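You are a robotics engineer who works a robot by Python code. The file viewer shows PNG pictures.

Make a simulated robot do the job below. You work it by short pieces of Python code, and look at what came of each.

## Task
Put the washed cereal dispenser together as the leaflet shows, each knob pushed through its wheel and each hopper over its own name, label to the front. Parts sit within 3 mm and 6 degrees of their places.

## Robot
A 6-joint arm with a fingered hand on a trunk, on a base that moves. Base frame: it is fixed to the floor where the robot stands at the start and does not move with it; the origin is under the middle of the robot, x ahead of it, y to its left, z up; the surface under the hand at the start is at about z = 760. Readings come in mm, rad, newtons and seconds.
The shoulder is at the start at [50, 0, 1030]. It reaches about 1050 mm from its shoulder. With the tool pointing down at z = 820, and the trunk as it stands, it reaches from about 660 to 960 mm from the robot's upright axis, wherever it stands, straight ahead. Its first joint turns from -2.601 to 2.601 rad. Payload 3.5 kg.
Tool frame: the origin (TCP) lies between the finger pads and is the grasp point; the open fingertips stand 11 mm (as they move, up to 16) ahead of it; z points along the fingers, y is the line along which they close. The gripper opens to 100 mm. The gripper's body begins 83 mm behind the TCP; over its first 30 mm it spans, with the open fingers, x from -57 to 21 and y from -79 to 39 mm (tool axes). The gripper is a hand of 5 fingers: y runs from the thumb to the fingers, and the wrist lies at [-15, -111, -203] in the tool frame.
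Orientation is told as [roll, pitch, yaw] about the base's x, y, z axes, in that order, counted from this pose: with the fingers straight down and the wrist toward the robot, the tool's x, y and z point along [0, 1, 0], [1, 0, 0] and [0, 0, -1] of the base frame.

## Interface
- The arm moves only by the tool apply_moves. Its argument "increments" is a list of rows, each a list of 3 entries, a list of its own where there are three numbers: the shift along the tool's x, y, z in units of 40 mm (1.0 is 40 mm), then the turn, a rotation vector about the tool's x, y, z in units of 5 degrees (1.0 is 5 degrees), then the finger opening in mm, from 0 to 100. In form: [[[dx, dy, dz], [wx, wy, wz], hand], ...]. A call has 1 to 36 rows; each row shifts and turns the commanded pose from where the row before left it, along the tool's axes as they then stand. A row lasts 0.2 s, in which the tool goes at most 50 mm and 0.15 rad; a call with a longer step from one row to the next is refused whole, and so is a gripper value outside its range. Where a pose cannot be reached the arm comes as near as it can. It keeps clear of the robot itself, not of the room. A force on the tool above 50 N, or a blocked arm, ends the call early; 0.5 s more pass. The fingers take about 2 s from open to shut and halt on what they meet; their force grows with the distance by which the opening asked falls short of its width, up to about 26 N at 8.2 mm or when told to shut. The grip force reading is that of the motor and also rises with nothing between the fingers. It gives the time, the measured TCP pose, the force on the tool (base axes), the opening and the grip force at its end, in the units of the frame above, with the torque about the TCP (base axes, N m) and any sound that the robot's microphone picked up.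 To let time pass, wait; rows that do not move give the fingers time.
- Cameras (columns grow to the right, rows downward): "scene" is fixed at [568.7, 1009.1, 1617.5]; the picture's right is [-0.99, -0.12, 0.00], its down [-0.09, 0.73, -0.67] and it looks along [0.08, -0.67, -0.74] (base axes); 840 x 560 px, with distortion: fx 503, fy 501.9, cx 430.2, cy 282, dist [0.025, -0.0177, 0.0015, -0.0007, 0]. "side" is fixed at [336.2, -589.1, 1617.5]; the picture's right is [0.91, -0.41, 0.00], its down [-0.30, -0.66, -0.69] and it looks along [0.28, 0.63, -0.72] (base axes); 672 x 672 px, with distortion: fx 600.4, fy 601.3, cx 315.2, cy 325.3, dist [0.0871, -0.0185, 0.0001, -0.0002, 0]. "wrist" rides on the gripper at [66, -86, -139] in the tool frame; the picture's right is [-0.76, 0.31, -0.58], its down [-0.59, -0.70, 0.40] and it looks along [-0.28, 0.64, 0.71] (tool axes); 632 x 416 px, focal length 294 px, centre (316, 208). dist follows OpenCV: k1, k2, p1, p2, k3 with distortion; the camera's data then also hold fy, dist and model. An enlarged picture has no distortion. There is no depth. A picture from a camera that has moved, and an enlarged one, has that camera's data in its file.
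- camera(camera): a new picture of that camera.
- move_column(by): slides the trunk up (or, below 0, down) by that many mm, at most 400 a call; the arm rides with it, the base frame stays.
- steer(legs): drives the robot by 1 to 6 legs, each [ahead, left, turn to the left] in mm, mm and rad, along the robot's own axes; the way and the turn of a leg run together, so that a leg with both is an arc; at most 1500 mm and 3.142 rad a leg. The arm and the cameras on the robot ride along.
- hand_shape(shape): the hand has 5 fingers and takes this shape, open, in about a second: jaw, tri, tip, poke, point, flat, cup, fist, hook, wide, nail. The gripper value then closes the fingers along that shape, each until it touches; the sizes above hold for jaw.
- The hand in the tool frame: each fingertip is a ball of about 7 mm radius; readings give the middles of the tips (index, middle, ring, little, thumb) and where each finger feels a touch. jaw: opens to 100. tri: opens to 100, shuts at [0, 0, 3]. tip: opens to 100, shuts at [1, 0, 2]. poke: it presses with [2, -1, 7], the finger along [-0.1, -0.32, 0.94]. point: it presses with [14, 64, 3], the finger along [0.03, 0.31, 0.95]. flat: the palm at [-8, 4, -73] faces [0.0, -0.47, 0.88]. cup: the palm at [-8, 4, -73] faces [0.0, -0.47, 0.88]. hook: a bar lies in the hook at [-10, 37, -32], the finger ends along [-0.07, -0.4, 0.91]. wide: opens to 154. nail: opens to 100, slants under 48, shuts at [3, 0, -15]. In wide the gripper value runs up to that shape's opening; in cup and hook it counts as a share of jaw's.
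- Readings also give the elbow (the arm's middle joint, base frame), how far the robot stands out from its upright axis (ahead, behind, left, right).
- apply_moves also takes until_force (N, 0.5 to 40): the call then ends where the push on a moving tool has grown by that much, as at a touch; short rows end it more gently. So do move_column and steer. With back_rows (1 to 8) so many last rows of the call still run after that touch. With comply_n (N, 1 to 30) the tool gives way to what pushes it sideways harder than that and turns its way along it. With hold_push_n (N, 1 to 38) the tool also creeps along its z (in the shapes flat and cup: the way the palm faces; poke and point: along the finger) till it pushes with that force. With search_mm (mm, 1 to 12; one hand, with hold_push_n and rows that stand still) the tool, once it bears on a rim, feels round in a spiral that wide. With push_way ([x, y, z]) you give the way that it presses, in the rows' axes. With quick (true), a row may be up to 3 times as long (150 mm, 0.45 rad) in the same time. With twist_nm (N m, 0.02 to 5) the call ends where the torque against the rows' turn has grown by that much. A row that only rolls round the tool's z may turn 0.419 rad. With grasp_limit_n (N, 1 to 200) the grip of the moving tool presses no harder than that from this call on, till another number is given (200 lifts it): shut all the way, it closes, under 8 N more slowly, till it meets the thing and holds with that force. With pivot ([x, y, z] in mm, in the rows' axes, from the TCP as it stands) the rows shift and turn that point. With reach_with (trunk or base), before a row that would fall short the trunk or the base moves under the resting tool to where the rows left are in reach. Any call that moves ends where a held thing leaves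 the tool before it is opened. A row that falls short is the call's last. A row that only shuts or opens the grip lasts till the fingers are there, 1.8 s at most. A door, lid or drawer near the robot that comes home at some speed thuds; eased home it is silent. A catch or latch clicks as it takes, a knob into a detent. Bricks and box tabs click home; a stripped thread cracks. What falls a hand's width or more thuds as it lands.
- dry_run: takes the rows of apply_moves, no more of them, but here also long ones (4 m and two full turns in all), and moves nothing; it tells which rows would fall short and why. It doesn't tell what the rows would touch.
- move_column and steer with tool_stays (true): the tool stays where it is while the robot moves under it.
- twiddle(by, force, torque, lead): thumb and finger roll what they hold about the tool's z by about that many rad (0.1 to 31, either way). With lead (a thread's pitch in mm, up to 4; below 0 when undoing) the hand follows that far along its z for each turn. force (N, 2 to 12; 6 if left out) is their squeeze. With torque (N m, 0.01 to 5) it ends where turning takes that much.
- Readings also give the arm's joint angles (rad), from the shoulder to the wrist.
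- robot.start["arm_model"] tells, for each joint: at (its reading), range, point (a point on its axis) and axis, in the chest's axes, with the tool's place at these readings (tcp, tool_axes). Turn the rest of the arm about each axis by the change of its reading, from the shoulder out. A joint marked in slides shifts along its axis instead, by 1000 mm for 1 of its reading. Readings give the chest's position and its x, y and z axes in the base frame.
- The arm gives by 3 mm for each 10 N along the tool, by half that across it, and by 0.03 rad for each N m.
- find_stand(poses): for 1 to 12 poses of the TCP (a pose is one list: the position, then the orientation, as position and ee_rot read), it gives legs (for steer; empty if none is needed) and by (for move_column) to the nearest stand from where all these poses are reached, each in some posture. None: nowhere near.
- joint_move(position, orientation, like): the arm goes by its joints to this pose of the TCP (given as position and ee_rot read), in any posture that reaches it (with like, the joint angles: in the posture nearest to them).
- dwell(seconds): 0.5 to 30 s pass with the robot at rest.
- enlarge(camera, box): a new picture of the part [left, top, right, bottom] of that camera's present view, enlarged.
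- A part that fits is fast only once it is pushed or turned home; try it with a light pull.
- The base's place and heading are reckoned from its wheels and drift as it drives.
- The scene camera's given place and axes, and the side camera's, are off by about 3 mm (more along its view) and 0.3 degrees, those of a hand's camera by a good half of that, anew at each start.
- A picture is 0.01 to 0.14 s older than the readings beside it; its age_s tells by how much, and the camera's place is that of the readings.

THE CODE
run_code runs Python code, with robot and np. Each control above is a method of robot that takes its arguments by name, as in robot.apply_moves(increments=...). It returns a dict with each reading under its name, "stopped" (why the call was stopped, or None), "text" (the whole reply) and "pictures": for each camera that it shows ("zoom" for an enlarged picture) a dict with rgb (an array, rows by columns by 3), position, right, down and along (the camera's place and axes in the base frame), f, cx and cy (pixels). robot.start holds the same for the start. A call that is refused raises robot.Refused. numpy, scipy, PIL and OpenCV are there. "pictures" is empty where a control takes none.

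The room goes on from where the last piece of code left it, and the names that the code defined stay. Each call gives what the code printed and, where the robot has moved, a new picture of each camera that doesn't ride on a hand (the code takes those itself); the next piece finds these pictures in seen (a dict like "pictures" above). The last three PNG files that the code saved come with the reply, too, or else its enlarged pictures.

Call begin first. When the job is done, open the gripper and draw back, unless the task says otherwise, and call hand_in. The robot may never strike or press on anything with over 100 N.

Request:
begin()

```text
The code runs in /workdir/runs/start0.
time: 0.0
position: [594.5, 445.1, 1080.8]
ee_rot: [-0.001, -0.002, 0.0]
wrist_force: [-0.5, -1.0, 0.1]
wrist_torque: [0.01, -0.01, -0.01]
opening: 99.7
gripper_force: 0.1
shape: jaw
fingertips: [[6.6, 55.9, 0.5], [-11.1, 57.4, 4.4], [-27.3, 57.4, 0.3], [-43.2, 52.9, -20.4], [-0.2, -57.5, 3.1]]
joint angles: [-0.777, 1.967, 0.0, 0.182, -0.436, -1.484, 0.707]
elbow: [417.9, 363.6, 1246.6]
trunk travel left (down, up): [-525.0, 185.0]
robot x, y, heading: [-2.4, -1.1, 0.001]
stands out: [666.0, 310.0, 530.0, 310.0]
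chest position: [-0.7, 1.6, 1028.9]
chest axes: [[1.0, 0.0, 0.0009], [0.0, 1.0, -0.0016], [-0.0009, 0.0016, 1.0]]
at 0 s; pictures: scene, side
```

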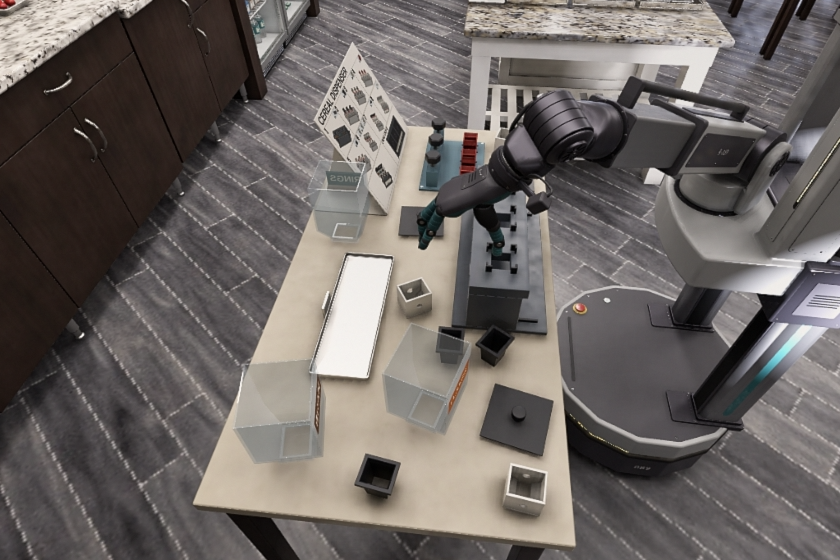

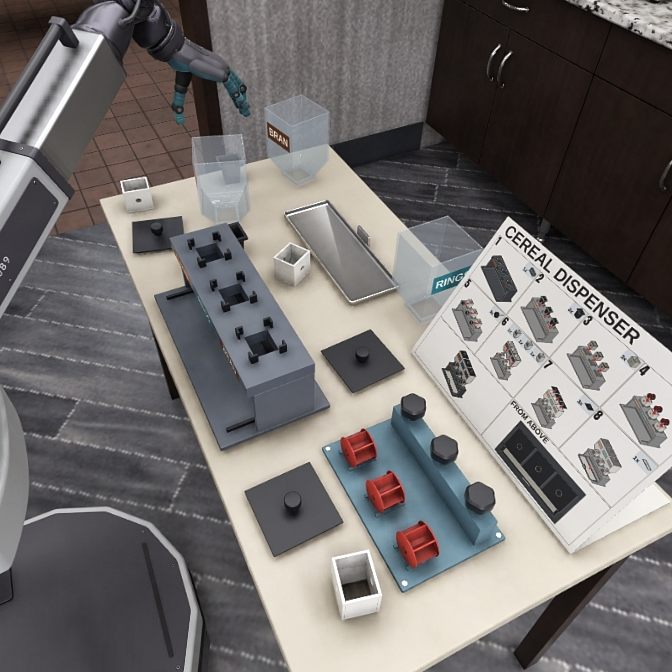

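```python
import numpy as np, cv2
from PIL import Image
print(robot.start.keys())
print(robot.start['arm_model'])
r=robot.enlarge(camera='side', box=[405,205,672,560])
z=r['pictures']['zoom']; print({k:v for k,v in z.items() if k!='rgb'}, z['rgb'].shape)
Image.fromarray(z['rgb']).save('a.png')
r=robot.camera(camera='wrist')
z=r['pictures']['wrist']; print({k:v for k,v in z.items() if k!='rgb'}, z['rgb'].shape)
Image.fromarray(z['rgb']).save('b.png')
for k,z in robot.start['pictures'].items(): print(k,{k:v for k,v in z.items() if k!='rgb'})
```

```text
dict_keys(['stopped', 'text', 'time', 'position', 'ee_rot', 'wrist_force', 'wrist_torque', 'opening', 'gripper_force', 'shape', 'fingertips', 'joint angles', 'elbow', 'trunk travel left (down, up)', 'robot x, y, heading', 'stands out', 'chest position', 'chest axes', 'pictures', 'arm_model'])
{'at': [-0.77737, 1.96751, 0.0, 0.18134, -0.4372, -1.48336, 0.70703], 'range': [[-2.56563, 2.56563], [0.66323, 2.40855], [0.0, 0.0], [0.0, 0.33161], [-2.86234, 2.86234], [-2.00713, 2.00713], [-3.00197, 3.00197]], 'point': [[50.8, -1.5, -129.7], [50.9, -1.7, 0.3], [287.7, 231.0, 139.5], [420.1, 361.1, 217.4], [420.1, 361.1, 217.4], [485.9, 425.7, 256.1], [525.0, 425.8, 204.1]], 'axis': [[-0.0009, 0.0016, -1.0], [0.7014, -0.7128, -0.0017], [0.0, 0.0, 0.0], [0.6578, 0.6463, 0.3868], [0.6578, 0.6463, 0.3868], [0.5191, -0.7611, 0.3889], [0.6011, 0.0017, -0.7992]], 'slides': [False, False, False, True, False, False, False], 'tcp': [596.9, 441.2, 53.1], 'tool_axes': [[0.0, 1.0, 0.0021], [1.0, 0.0, -0.0009], [-0.0009, 0.0021, -1.0]]}
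{'position': array([ 336.2, -589.1, 1617.5]), 'right': array([ 0.9121, -0.4099,  0.    ]), 'down': array([-0.2963, -0.6593, -0.6911]), 'along': array([ 0.2833,  0.6303, -0.7228]), 'f': 1151.0, 'cx': 0.5, 'cy': 228.9, 'age_s': 0.082} (672, 672, 3)
{'position': array([ 509.3,  510.4, 1219.9]), 'right': array([ 0.3065, -0.757 ,  0.577 ]), 'down': array([-0.7028, -0.5888, -0.3992]), 'along': array([ 0.642 , -0.2832, -0.7125]), 'f': 293.7, 'cx': 316.0, 'cy': 208.0, 'age_s': 0.053} (416, 632, 3)
scene {'position': array([ 568.7, 1009.1, 1617.5]), 'right': array([-0.9923, -0.1242,  0.    ]), 'down': array([-0.0917,  0.7329, -0.6742]), 'along': array([ 0.0837, -0.6689, -0.7386]), 'f': 503.0, 'cx': 430.2, 'cy': 282.0, 'fy': 501.9, 'dist': array([ 0.025 , -0.0177,  0.0015, -0.0007,  0.    ]), 'model': 'radial', 'age_s': 0.103}
wrist {'position': array([ 509.3,  510.4, 1219.9]), 'right': array([ 0.3065, -0.757 ,  0.577 ]), 'down': array([-0.7028, -0.5888, -0.3992]), 'along': array([ 0.642 , -0.2832, -0.7125]), 'f': 293.7, 'cx': 316.0, 'cy': 208.0, 'age_s': 0.053}
side {'position': array([ 336.2, -589.1, 1617.5]), 'right': array([ 0.9121, -0.4099,  0.    ]), 'down': array([-0.2963, -0.6593, -0.6911]), 'along': array([ 0.2833,  0.6303, -0.7228]), 'f': 600.4, 'cx': 315.2, 'cy': 325.3, 'fy': 601.3, 'dist': array([ 0.0871, -0.0185,  0.0001, -0.0002,  0.    ]), 'model': 'radial', 'age_s': 0.082}
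at 0 s; pictures: a.png, b.png
```

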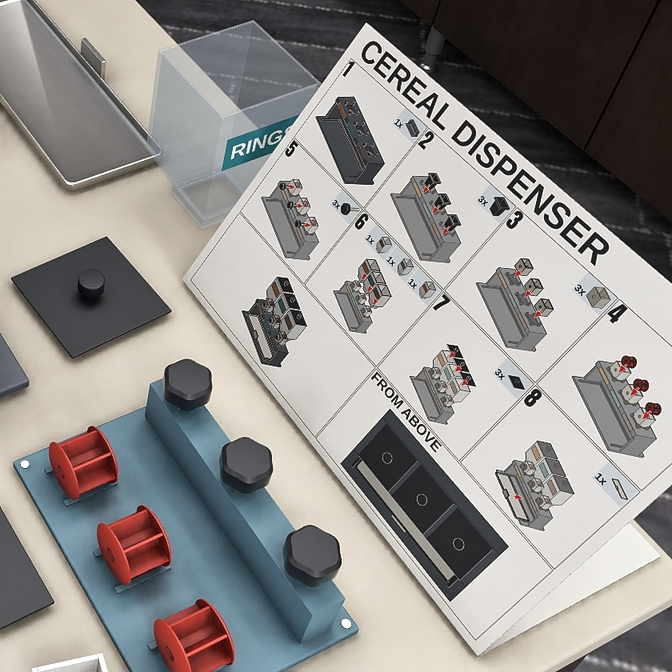

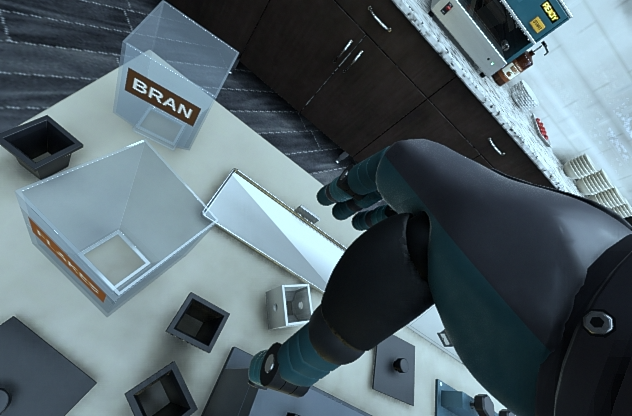

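```python
def zoom(cam,box):
    r=robot.enlarge(camera=cam, box=[int(b) for b in box]); return r['pictures']['zoom']
def proj(c,P):
    P=np.atleast_2d(np.array(P,float))-c['position']
    x=P@c['right'];y=P@c['down'];z=P@c['along']
    u=x/z;v=y/z
    if 'dist' in c:
        k1,k2,p1,p2,k3=c['dist'];r2=u*u+v*v
        f=1+k1*r2+k2*r2**2+k3*r2**3
        u,v=u*f+2*p1*u*v+p2*(r2+2*u*u), v*f+p1*(r2+2*v*v)+2*p2*u*v
    return np.stack([c['f']*u+c['cx'],c.get('fy',c['f'])*v+c['cy']],-1)
def ray(c,uv):
    u=(uv[0]-c['cx'])/c['f'];v=(uv[1]-c['cy'])/c.get('fy',c['f'])
    if 'dist' in c:
        k1,k2,p1,p2,k3=c['dist'];x,y=u,v
        for i in range(20):
            r2=x*x+y*y;f=1+k1*r2+k2*r2**2+k3*r2**3
            x,y=(u-2*p1*x*y-p2*(r2+2*x*x))/f,(v-p1*(r2+2*y*y)-2*p2*x*y)/f
        u,v=x,y
    d=c['right']*u+c['down']*v+c['along'];return d/np.linalg.norm(d)
def onz(c,uv,z):
    d=ray(c,uv);return c['position']+d*(z-c['position'][2])/d[2]
def tri(obs):
    A=np.zeros((3,3));b=np.zeros(3)
    for c,uv in obs:
        d=ray(c,uv);M=np.eye(3)-np.outer(d,d);A+=M;b+=M@c['position']
    p=np.linalg.solve(A,b)
    return p,[float(np.round(np.linalg.norm(np.cross(p-c['position'],ray(c,uv))),1)) for c,uv in obs]
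def save(img,name):
    Image.fromarray(img).save(name)
zs=[zoom('side',[x,y,x+112,y+112]) for x in range(400,672,80) for y in range(210,560,80) if x+112<=672]+[zoom('side',[560,y,672,y+112]) for y in range(210,560,80)]
zs+=[zoom('side',[560,y,672,y+112]) for y in (250,)]
print(len(zs))
z0=zoom('side',[405,205,672,560])
# mosaic onto a virtual big pinhole picture
def warp_into(zs,camv,W,H):
    acc=np.zeros((H,W,3));w=np.zeros((H,W))
    for z in zs:
        K=np.array([[z['f'],0,z['cx']],[0,z['f'],z['cy']],[0,0,1]]);R=np.array([z['right'],z['down'],z['along']])
        Kv=np.array([[camv['f'],0,camv['cx']],[0,camv['f'],camv['cy']],[0,0,1]]);Rv=np.array([camv['right'],camv['down'],camv['along']])
        Hh=camv.get('H',np.eye(3))@Kv@Rv@R.T@np.linalg.inv(K)
        acc+=cv2.warpPerspective(z['rgb'].astype(np.float32),Hh,(W,H),flags=cv2.INTER_CUBIC)
        w+=cv2.warpPerspective(np.ones(z['rgb'].shape[:2],np.float32),Hh,(W,H),flags=cv2.INTER_CUBIC)
    return np.clip(acc/np.maximum(w,1e-3)[...,None],0,255).astype(np.uint8)
cv=dict(z0)
src=np.float32([[363,23],[184,283],[476,655],[740,360]])
cv['H']=cv2.getPerspectiveTransform(src,np.float32([[0,0],[0,1200],[1600,1200],[1600,0]]))
im=warp_into(zs,cv,1700,1200);save(im,'a.png')
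```

```text
21
at 0 s; pictures: a.png
```

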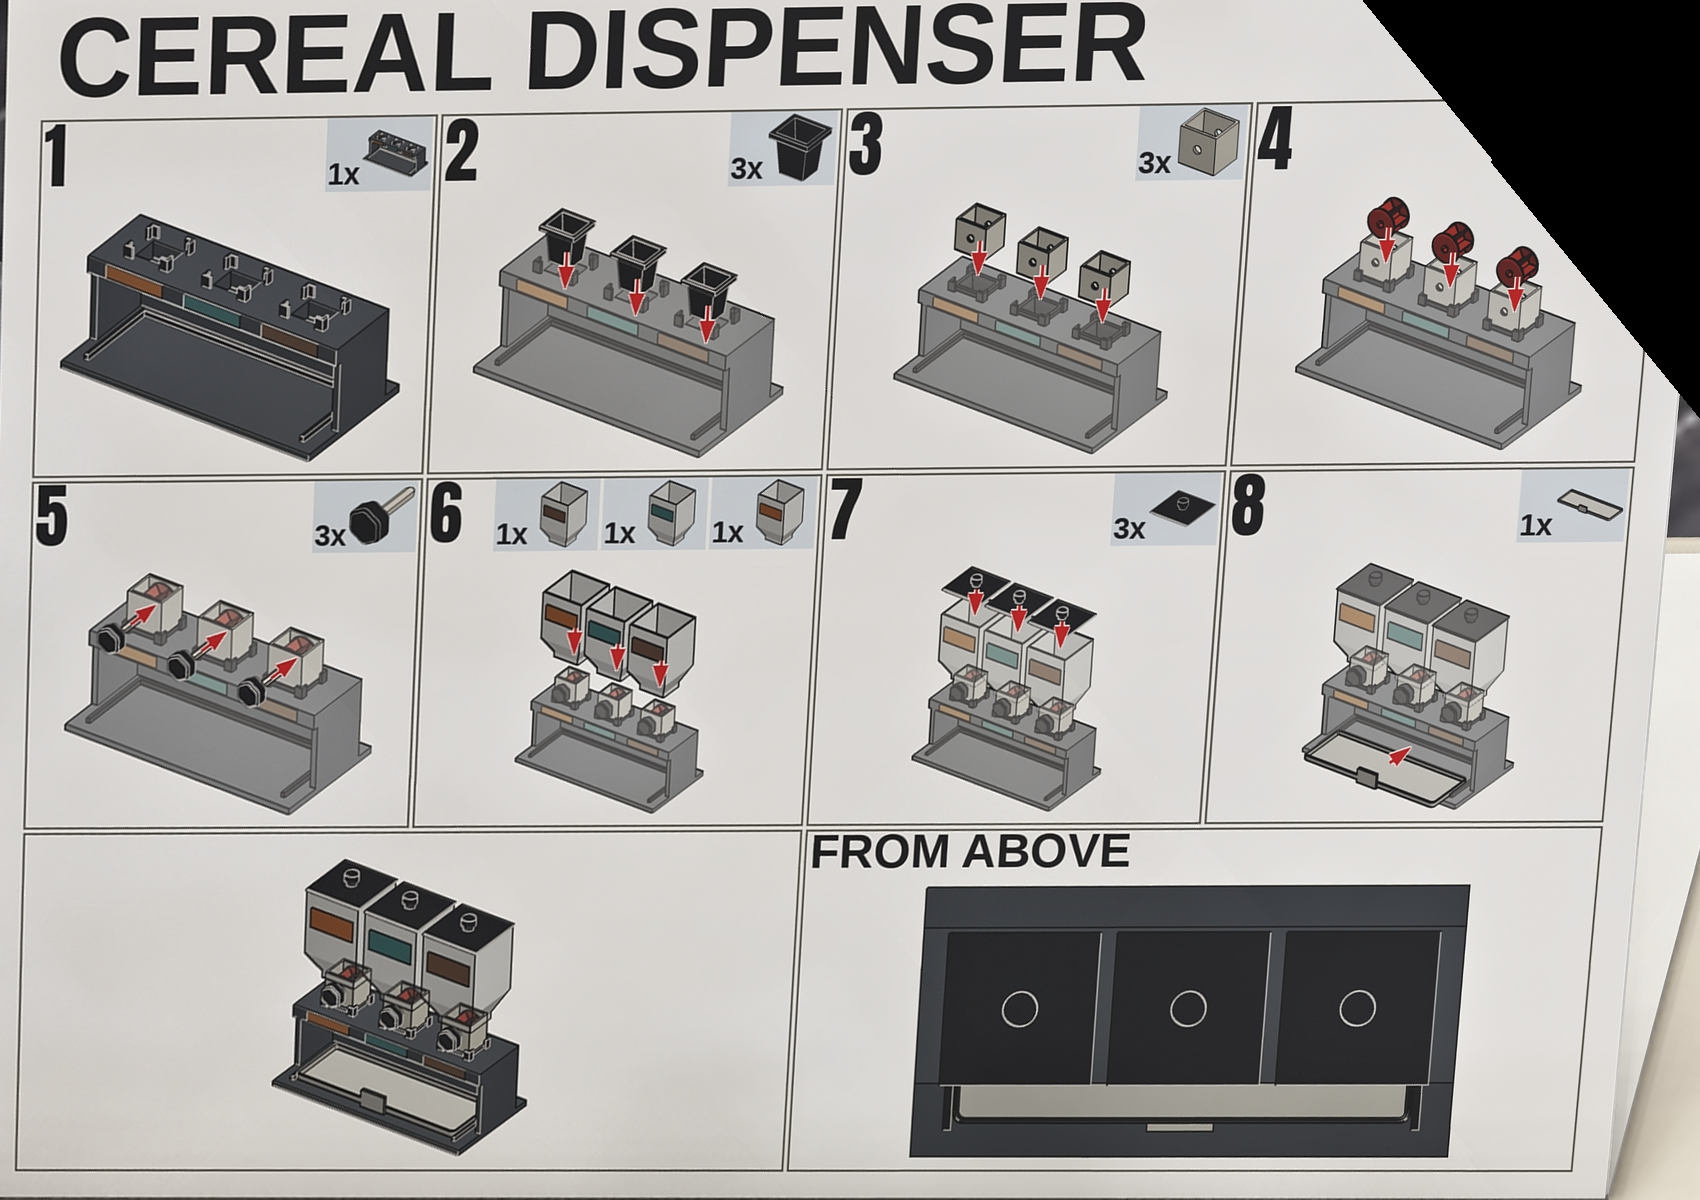

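```python
cv['H']=np.array([[2.5,0,0],[0,2.5,-2.5*100],[0,0,1]])@cv2.getPerspectiveTransform(src,np.float32([[0,0],[0,1200],[1600,1200],[1600,0]]))
im=warp_into(zs,cv,4250,2800)
save(im[0:1850,0:2100],'a.png');save(im[0:1850,2050:4200],'b.png'); save(im[1800:2750,600:3800],'c.png')
```

```text
at 0 s; pictures: none, as the robot has not moved
```

View /workdir/runs/start0/a.png

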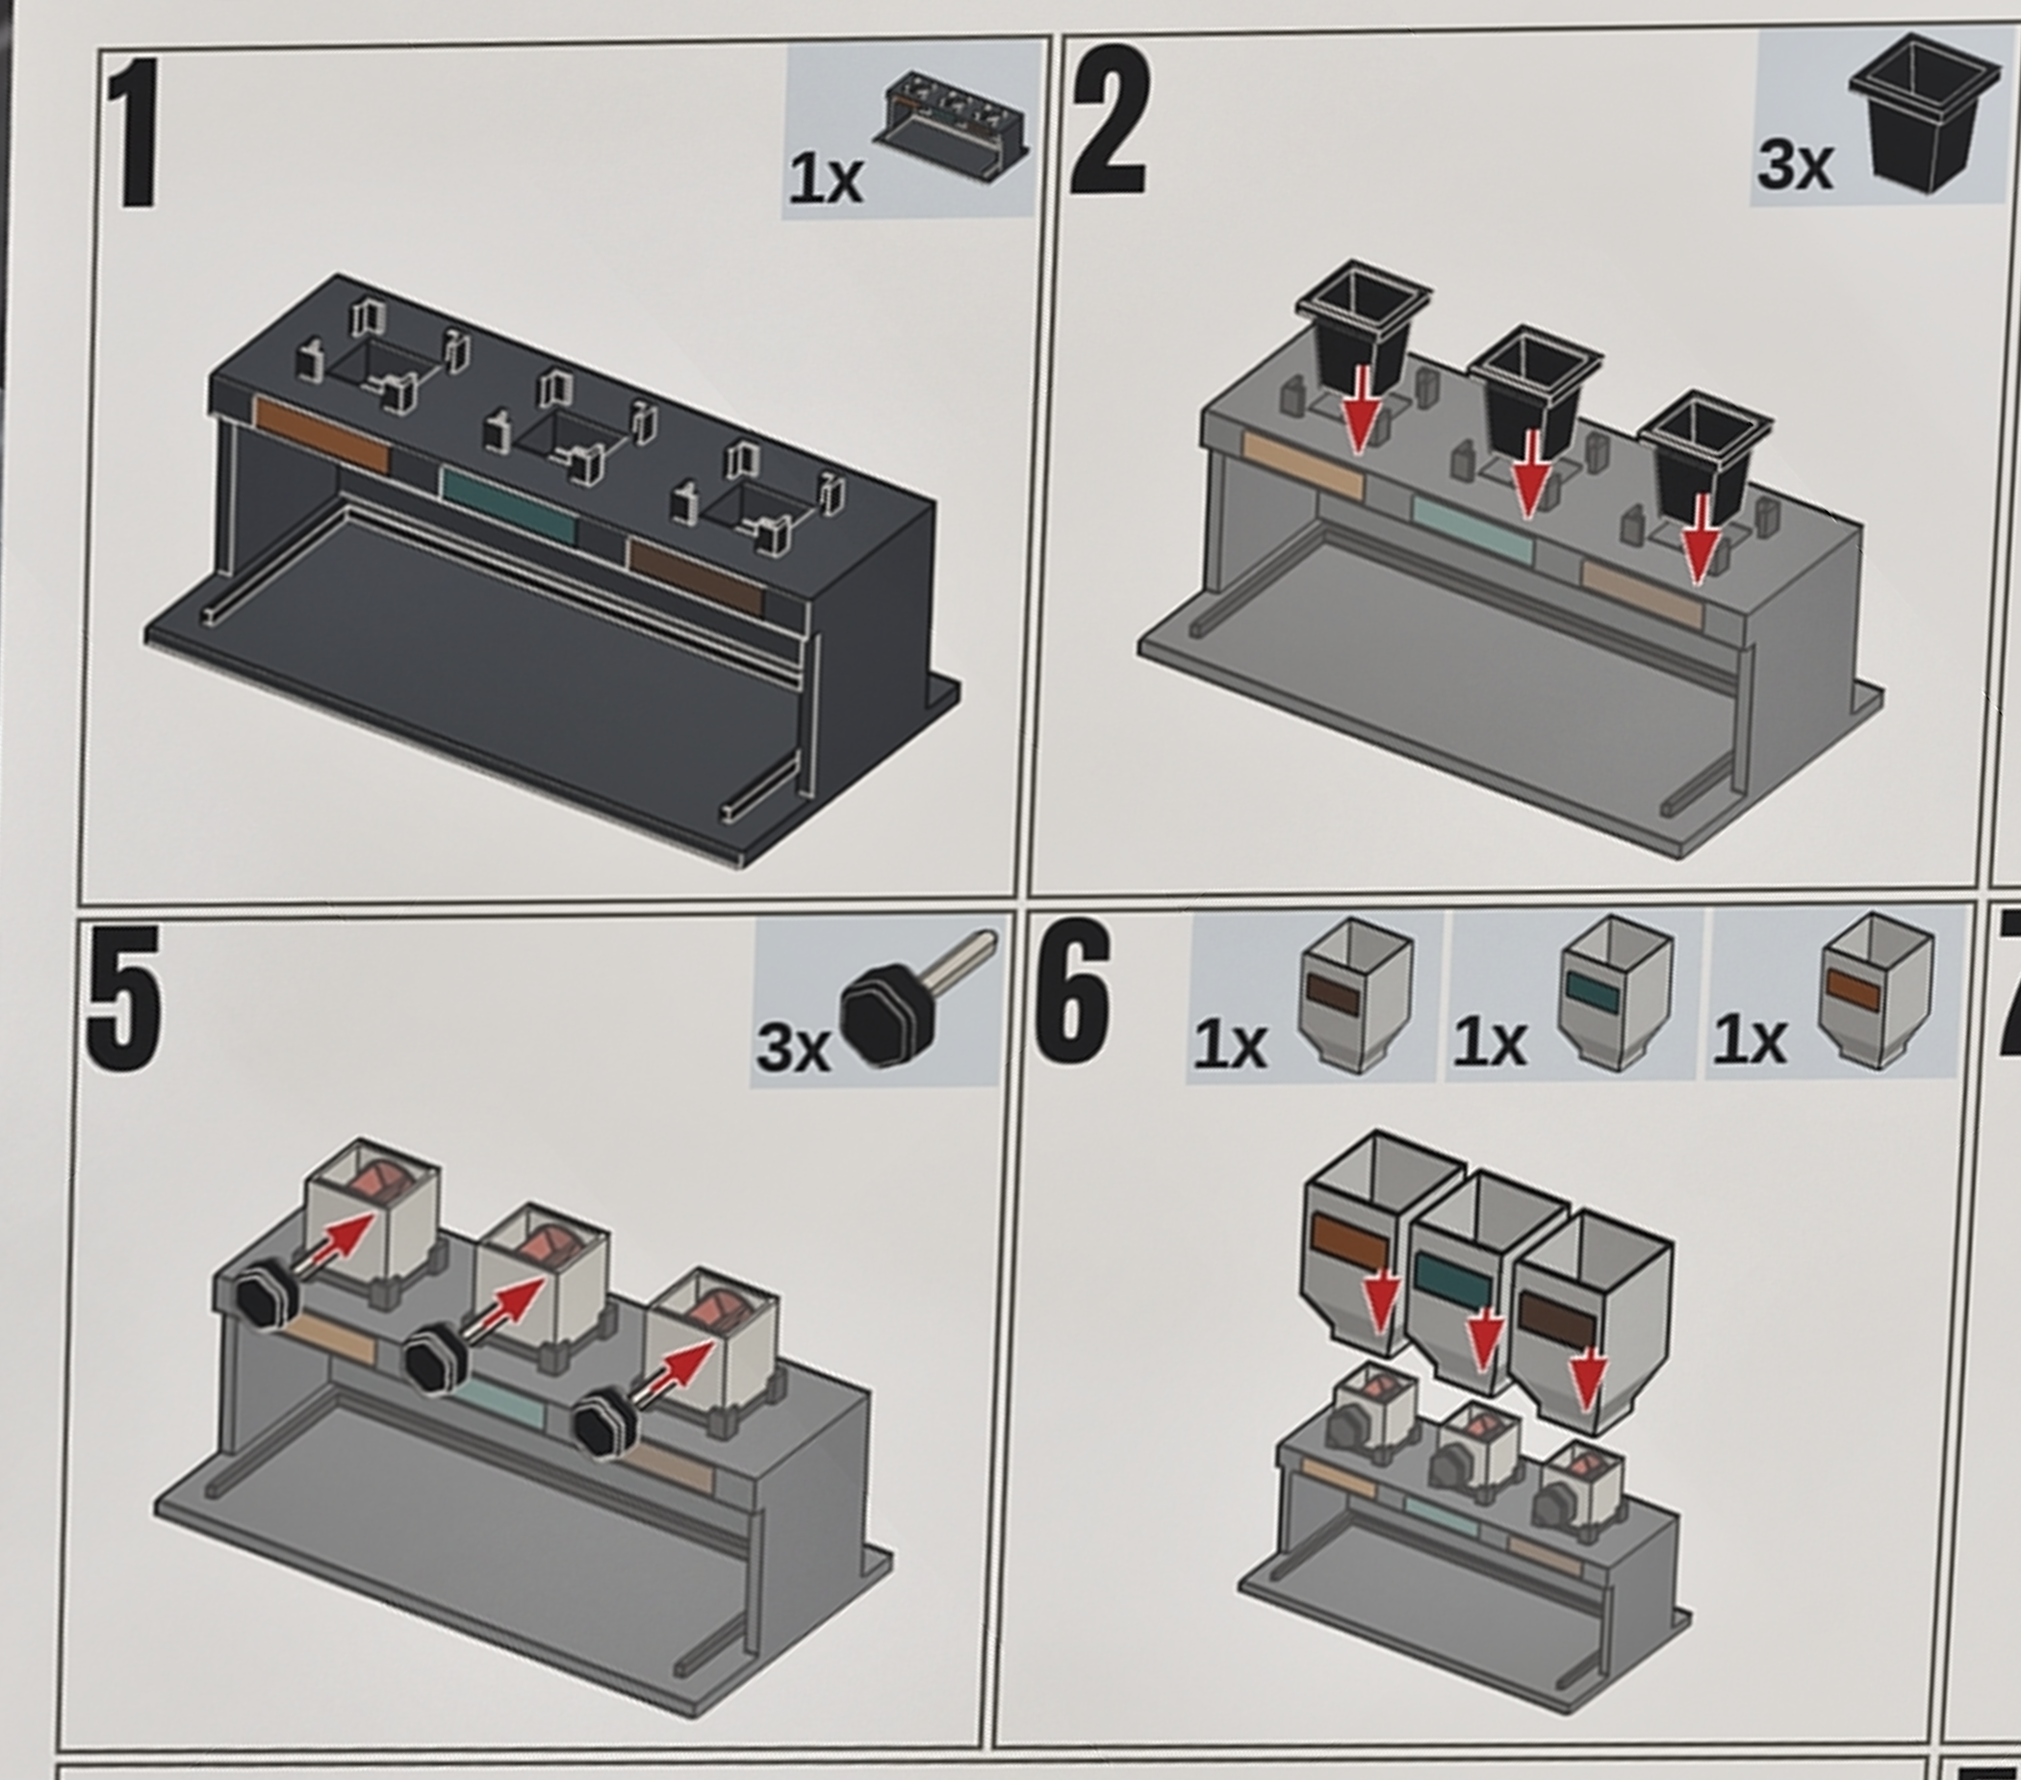

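View /workdir/runs/start0/b.png

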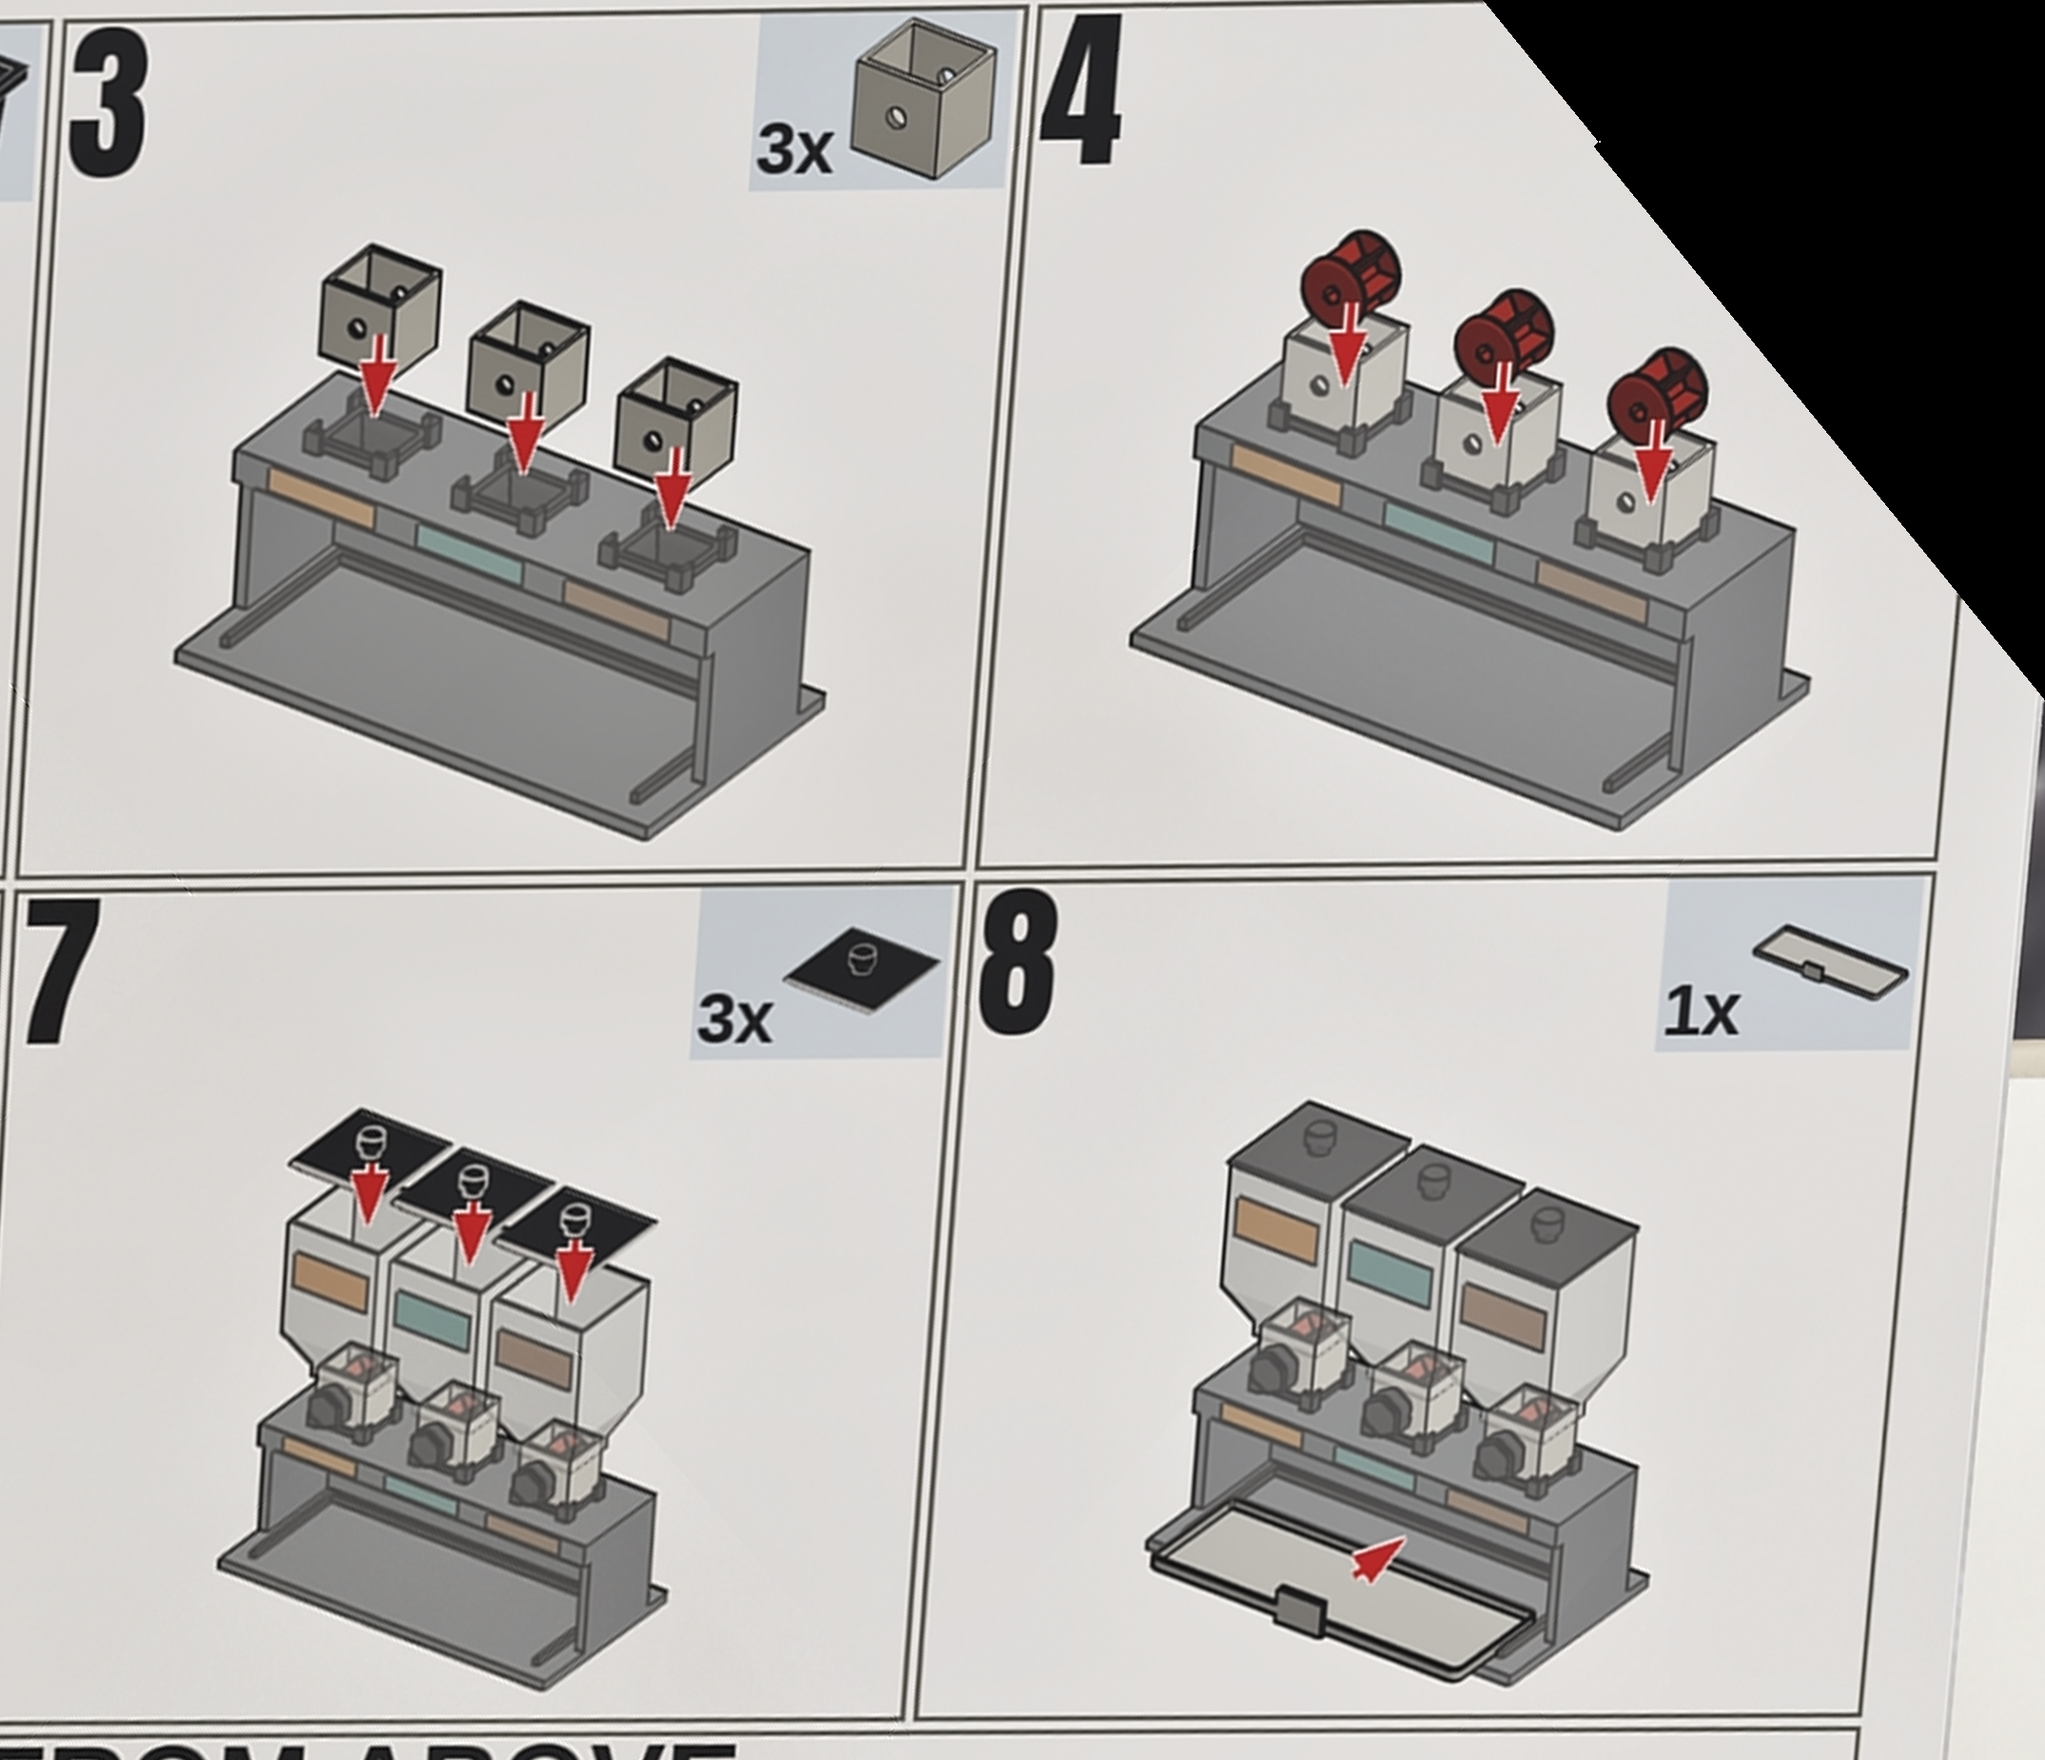

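View /workdir/runs/start0/c.png

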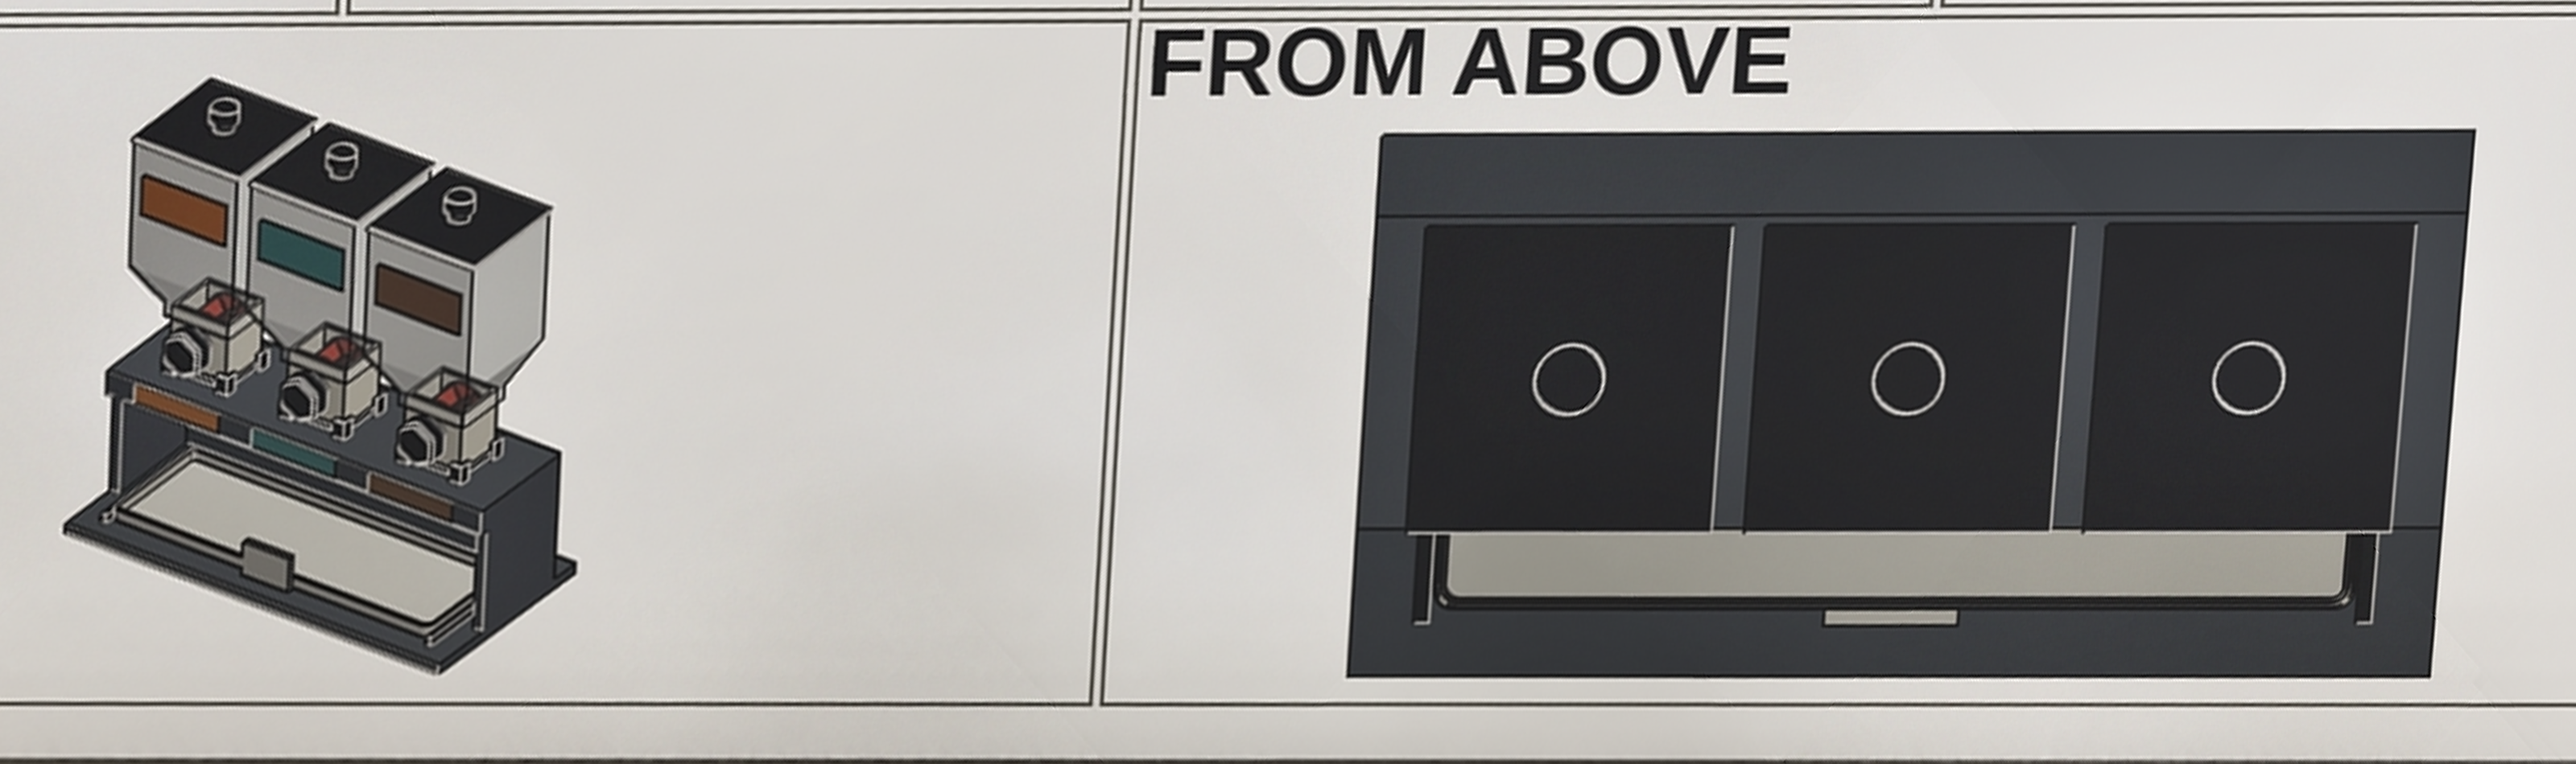

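```python
z1=zoom('side',[140,210,380,450]); z2=zoom('side',[315,385,515,585]); z3=zoom('scene',[380,250,560,370])
save(z1['rgb'],'a.png');save(z2['rgb'],'b.png');save(z3['rgb'],'c.png')
print(z3['rgb'].shape)
```

```text
(564, 840, 3)
at 0 s; pictures: a.png, b.png, c.png
```

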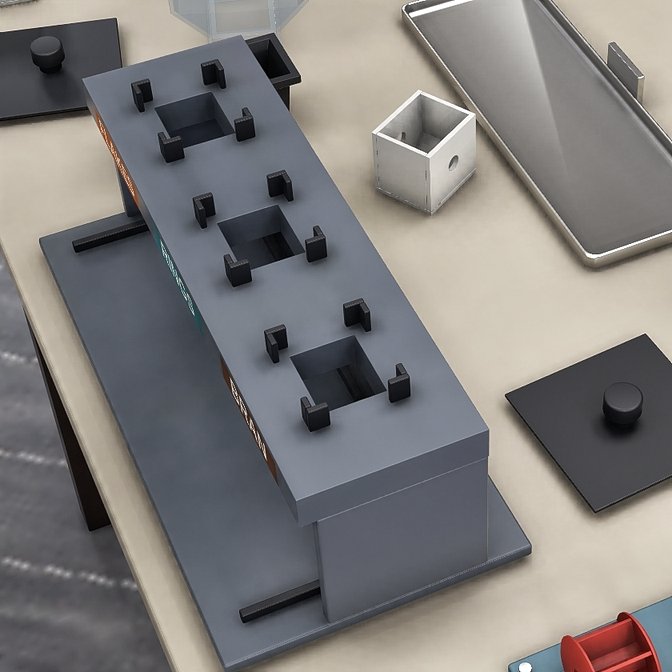

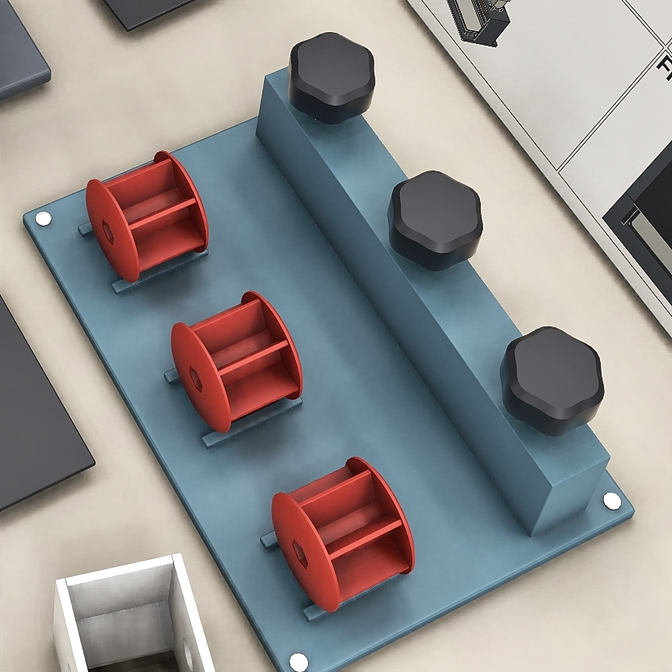

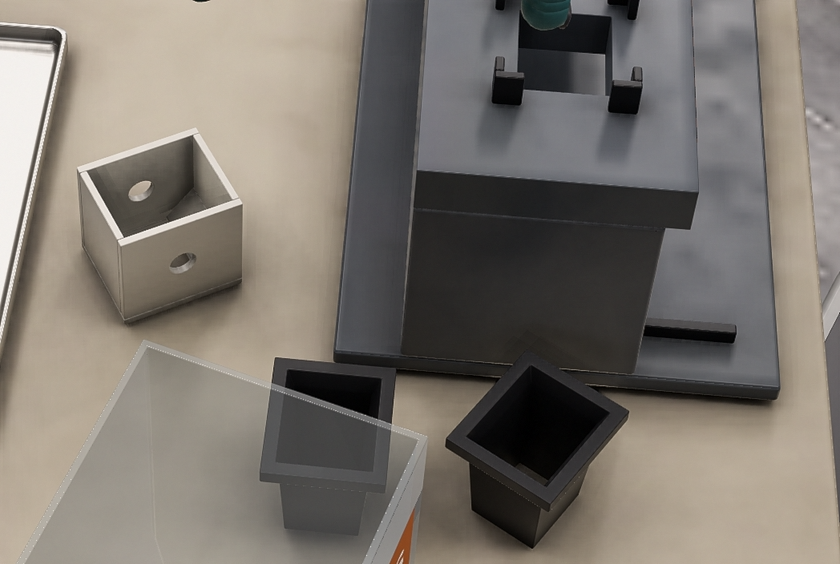

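```python
np.set_printoptions(precision=1,suppress=True,linewidth=160)
for n,a,b in [('top front',(82,78),(698,191)),('top back',(241,34),(417,170)),('plate front',(39,238),(779,389)),('hole fy+',(155,109),(611,95)),('hole by+',(210,92),(518,89)),
 ('hous1',(420,91),(119,242)),('hous2',(372,133),(243,202)),('hous3',(428,156),(197,128)),('hous4',(476,112),(77,169)),('housbot',(374,183),(242,283))]:
    print(n,tri([(z1,a),(z3,b)]))
```

```text
top front (array([459.2, 359. , 901.5]), [0.9, 0.9])
top back (array([573.5, 361.9, 901.6]), [0.8, 0.8])
plate front (array([404.8, 357.5, 774.3]), [1.2, 1.2])
hole fy+ (array([495.2, 308. , 900.4]), [0.8, 0.8])
hole by+ (array([534.3, 309.8, 900.8]), [0.9, 0.9])
hous1 (array([701.5, 347.9, 820.1]), [1.6, 1.6])
hous2 (array([650.3, 317.2, 819.8]), [1.1, 1.1])
hous3 (array([677. , 275.6, 820.9]), [0.9, 0.9])
hous4 (array([728.4, 307.2, 820.6]), [0.5, 0.5])
housbot (array([650.4, 321.5, 767.5]), [0.8, 0.8])
at 0 s; pictures: none, as the robot has not moved
```

```python
from PIL import ImageDraw
def ortho(cams,z,xr,yr,s=1.0,grid=50):
    # picture: up=+x, left=+y
    W=int((yr[1]-yr[0])*s);H=int((xr[1]-xr[0])*s)
    jj,ii=np.meshgrid(np.arange(W),np.arange(H))
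    P=np.stack([xr[1]-ii/s,yr[1]-jj/s,np.full(ii.shape,z)],-1).reshape(-1,3)
    acc=np.zeros((H,W,3));w=np.zeros((H,W))
    for c in cams:
        uv=proj(c,P).reshape(H,W,2).astype(np.float32)
        acc+=cv2.remap(c['rgb'].astype(np.float32),uv[...,0],uv[...,1],cv2.INTER_LINEAR)
        w+=cv2.remap(np.ones(c['rgb'].shape[:2],np.float32),uv[...,0],uv[...,1],cv2.INTER_LINEAR)
    im=np.clip(acc/np.maximum(w,1e-3)[...,None],0,255).astype(np.uint8)
    if grid:
        ov=im.copy()
        for x in range(int(np.ceil(xr[0]/grid)*grid),int(xr[1])+1,grid):
            i=int(round((xr[1]-x)*s));cv2.line(ov,(0,i),(W,i),(0,255,0),1);cv2.putText(im,str(x),(2,i-2),0,0.4,(255,0,0),1);cv2.putText(ov,str(x),(2,i-2),0,0.4,(255,0,0),1)
        for y in range(int(np.ceil(yr[0]/grid)*grid),int(yr[1])+1,grid):
            j=int(round((yr[1]-y)*s));cv2.line(ov,(j,0),(j,H),(0,255,0),1);cv2.putText(im,str(y),(j+2,12),0,0.4,(255,0,0),1);cv2.putText(ov,str(y),(j+2,12),0,0.4,(255,0,0),1)
        im=cv2.addWeighted(im,0.7,ov,0.3,0)
    return im
sc=[zoom('scene',[x,y,x+300,y+200]) for x in (170,330) for y in (100,230,360)]
sd=[zoom('side',[x,y,x+300,y+300]) for x in (80,230,372) for y in (80,230,372)]
save(ortho(sc,760,(350,1000),(-450,850),1.1),'a.png');save(ortho(sd,760,(350,1000),(-450,850),1.1),'b.png')
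```

```text
at 0 s; pictures: a.png, b.png
```

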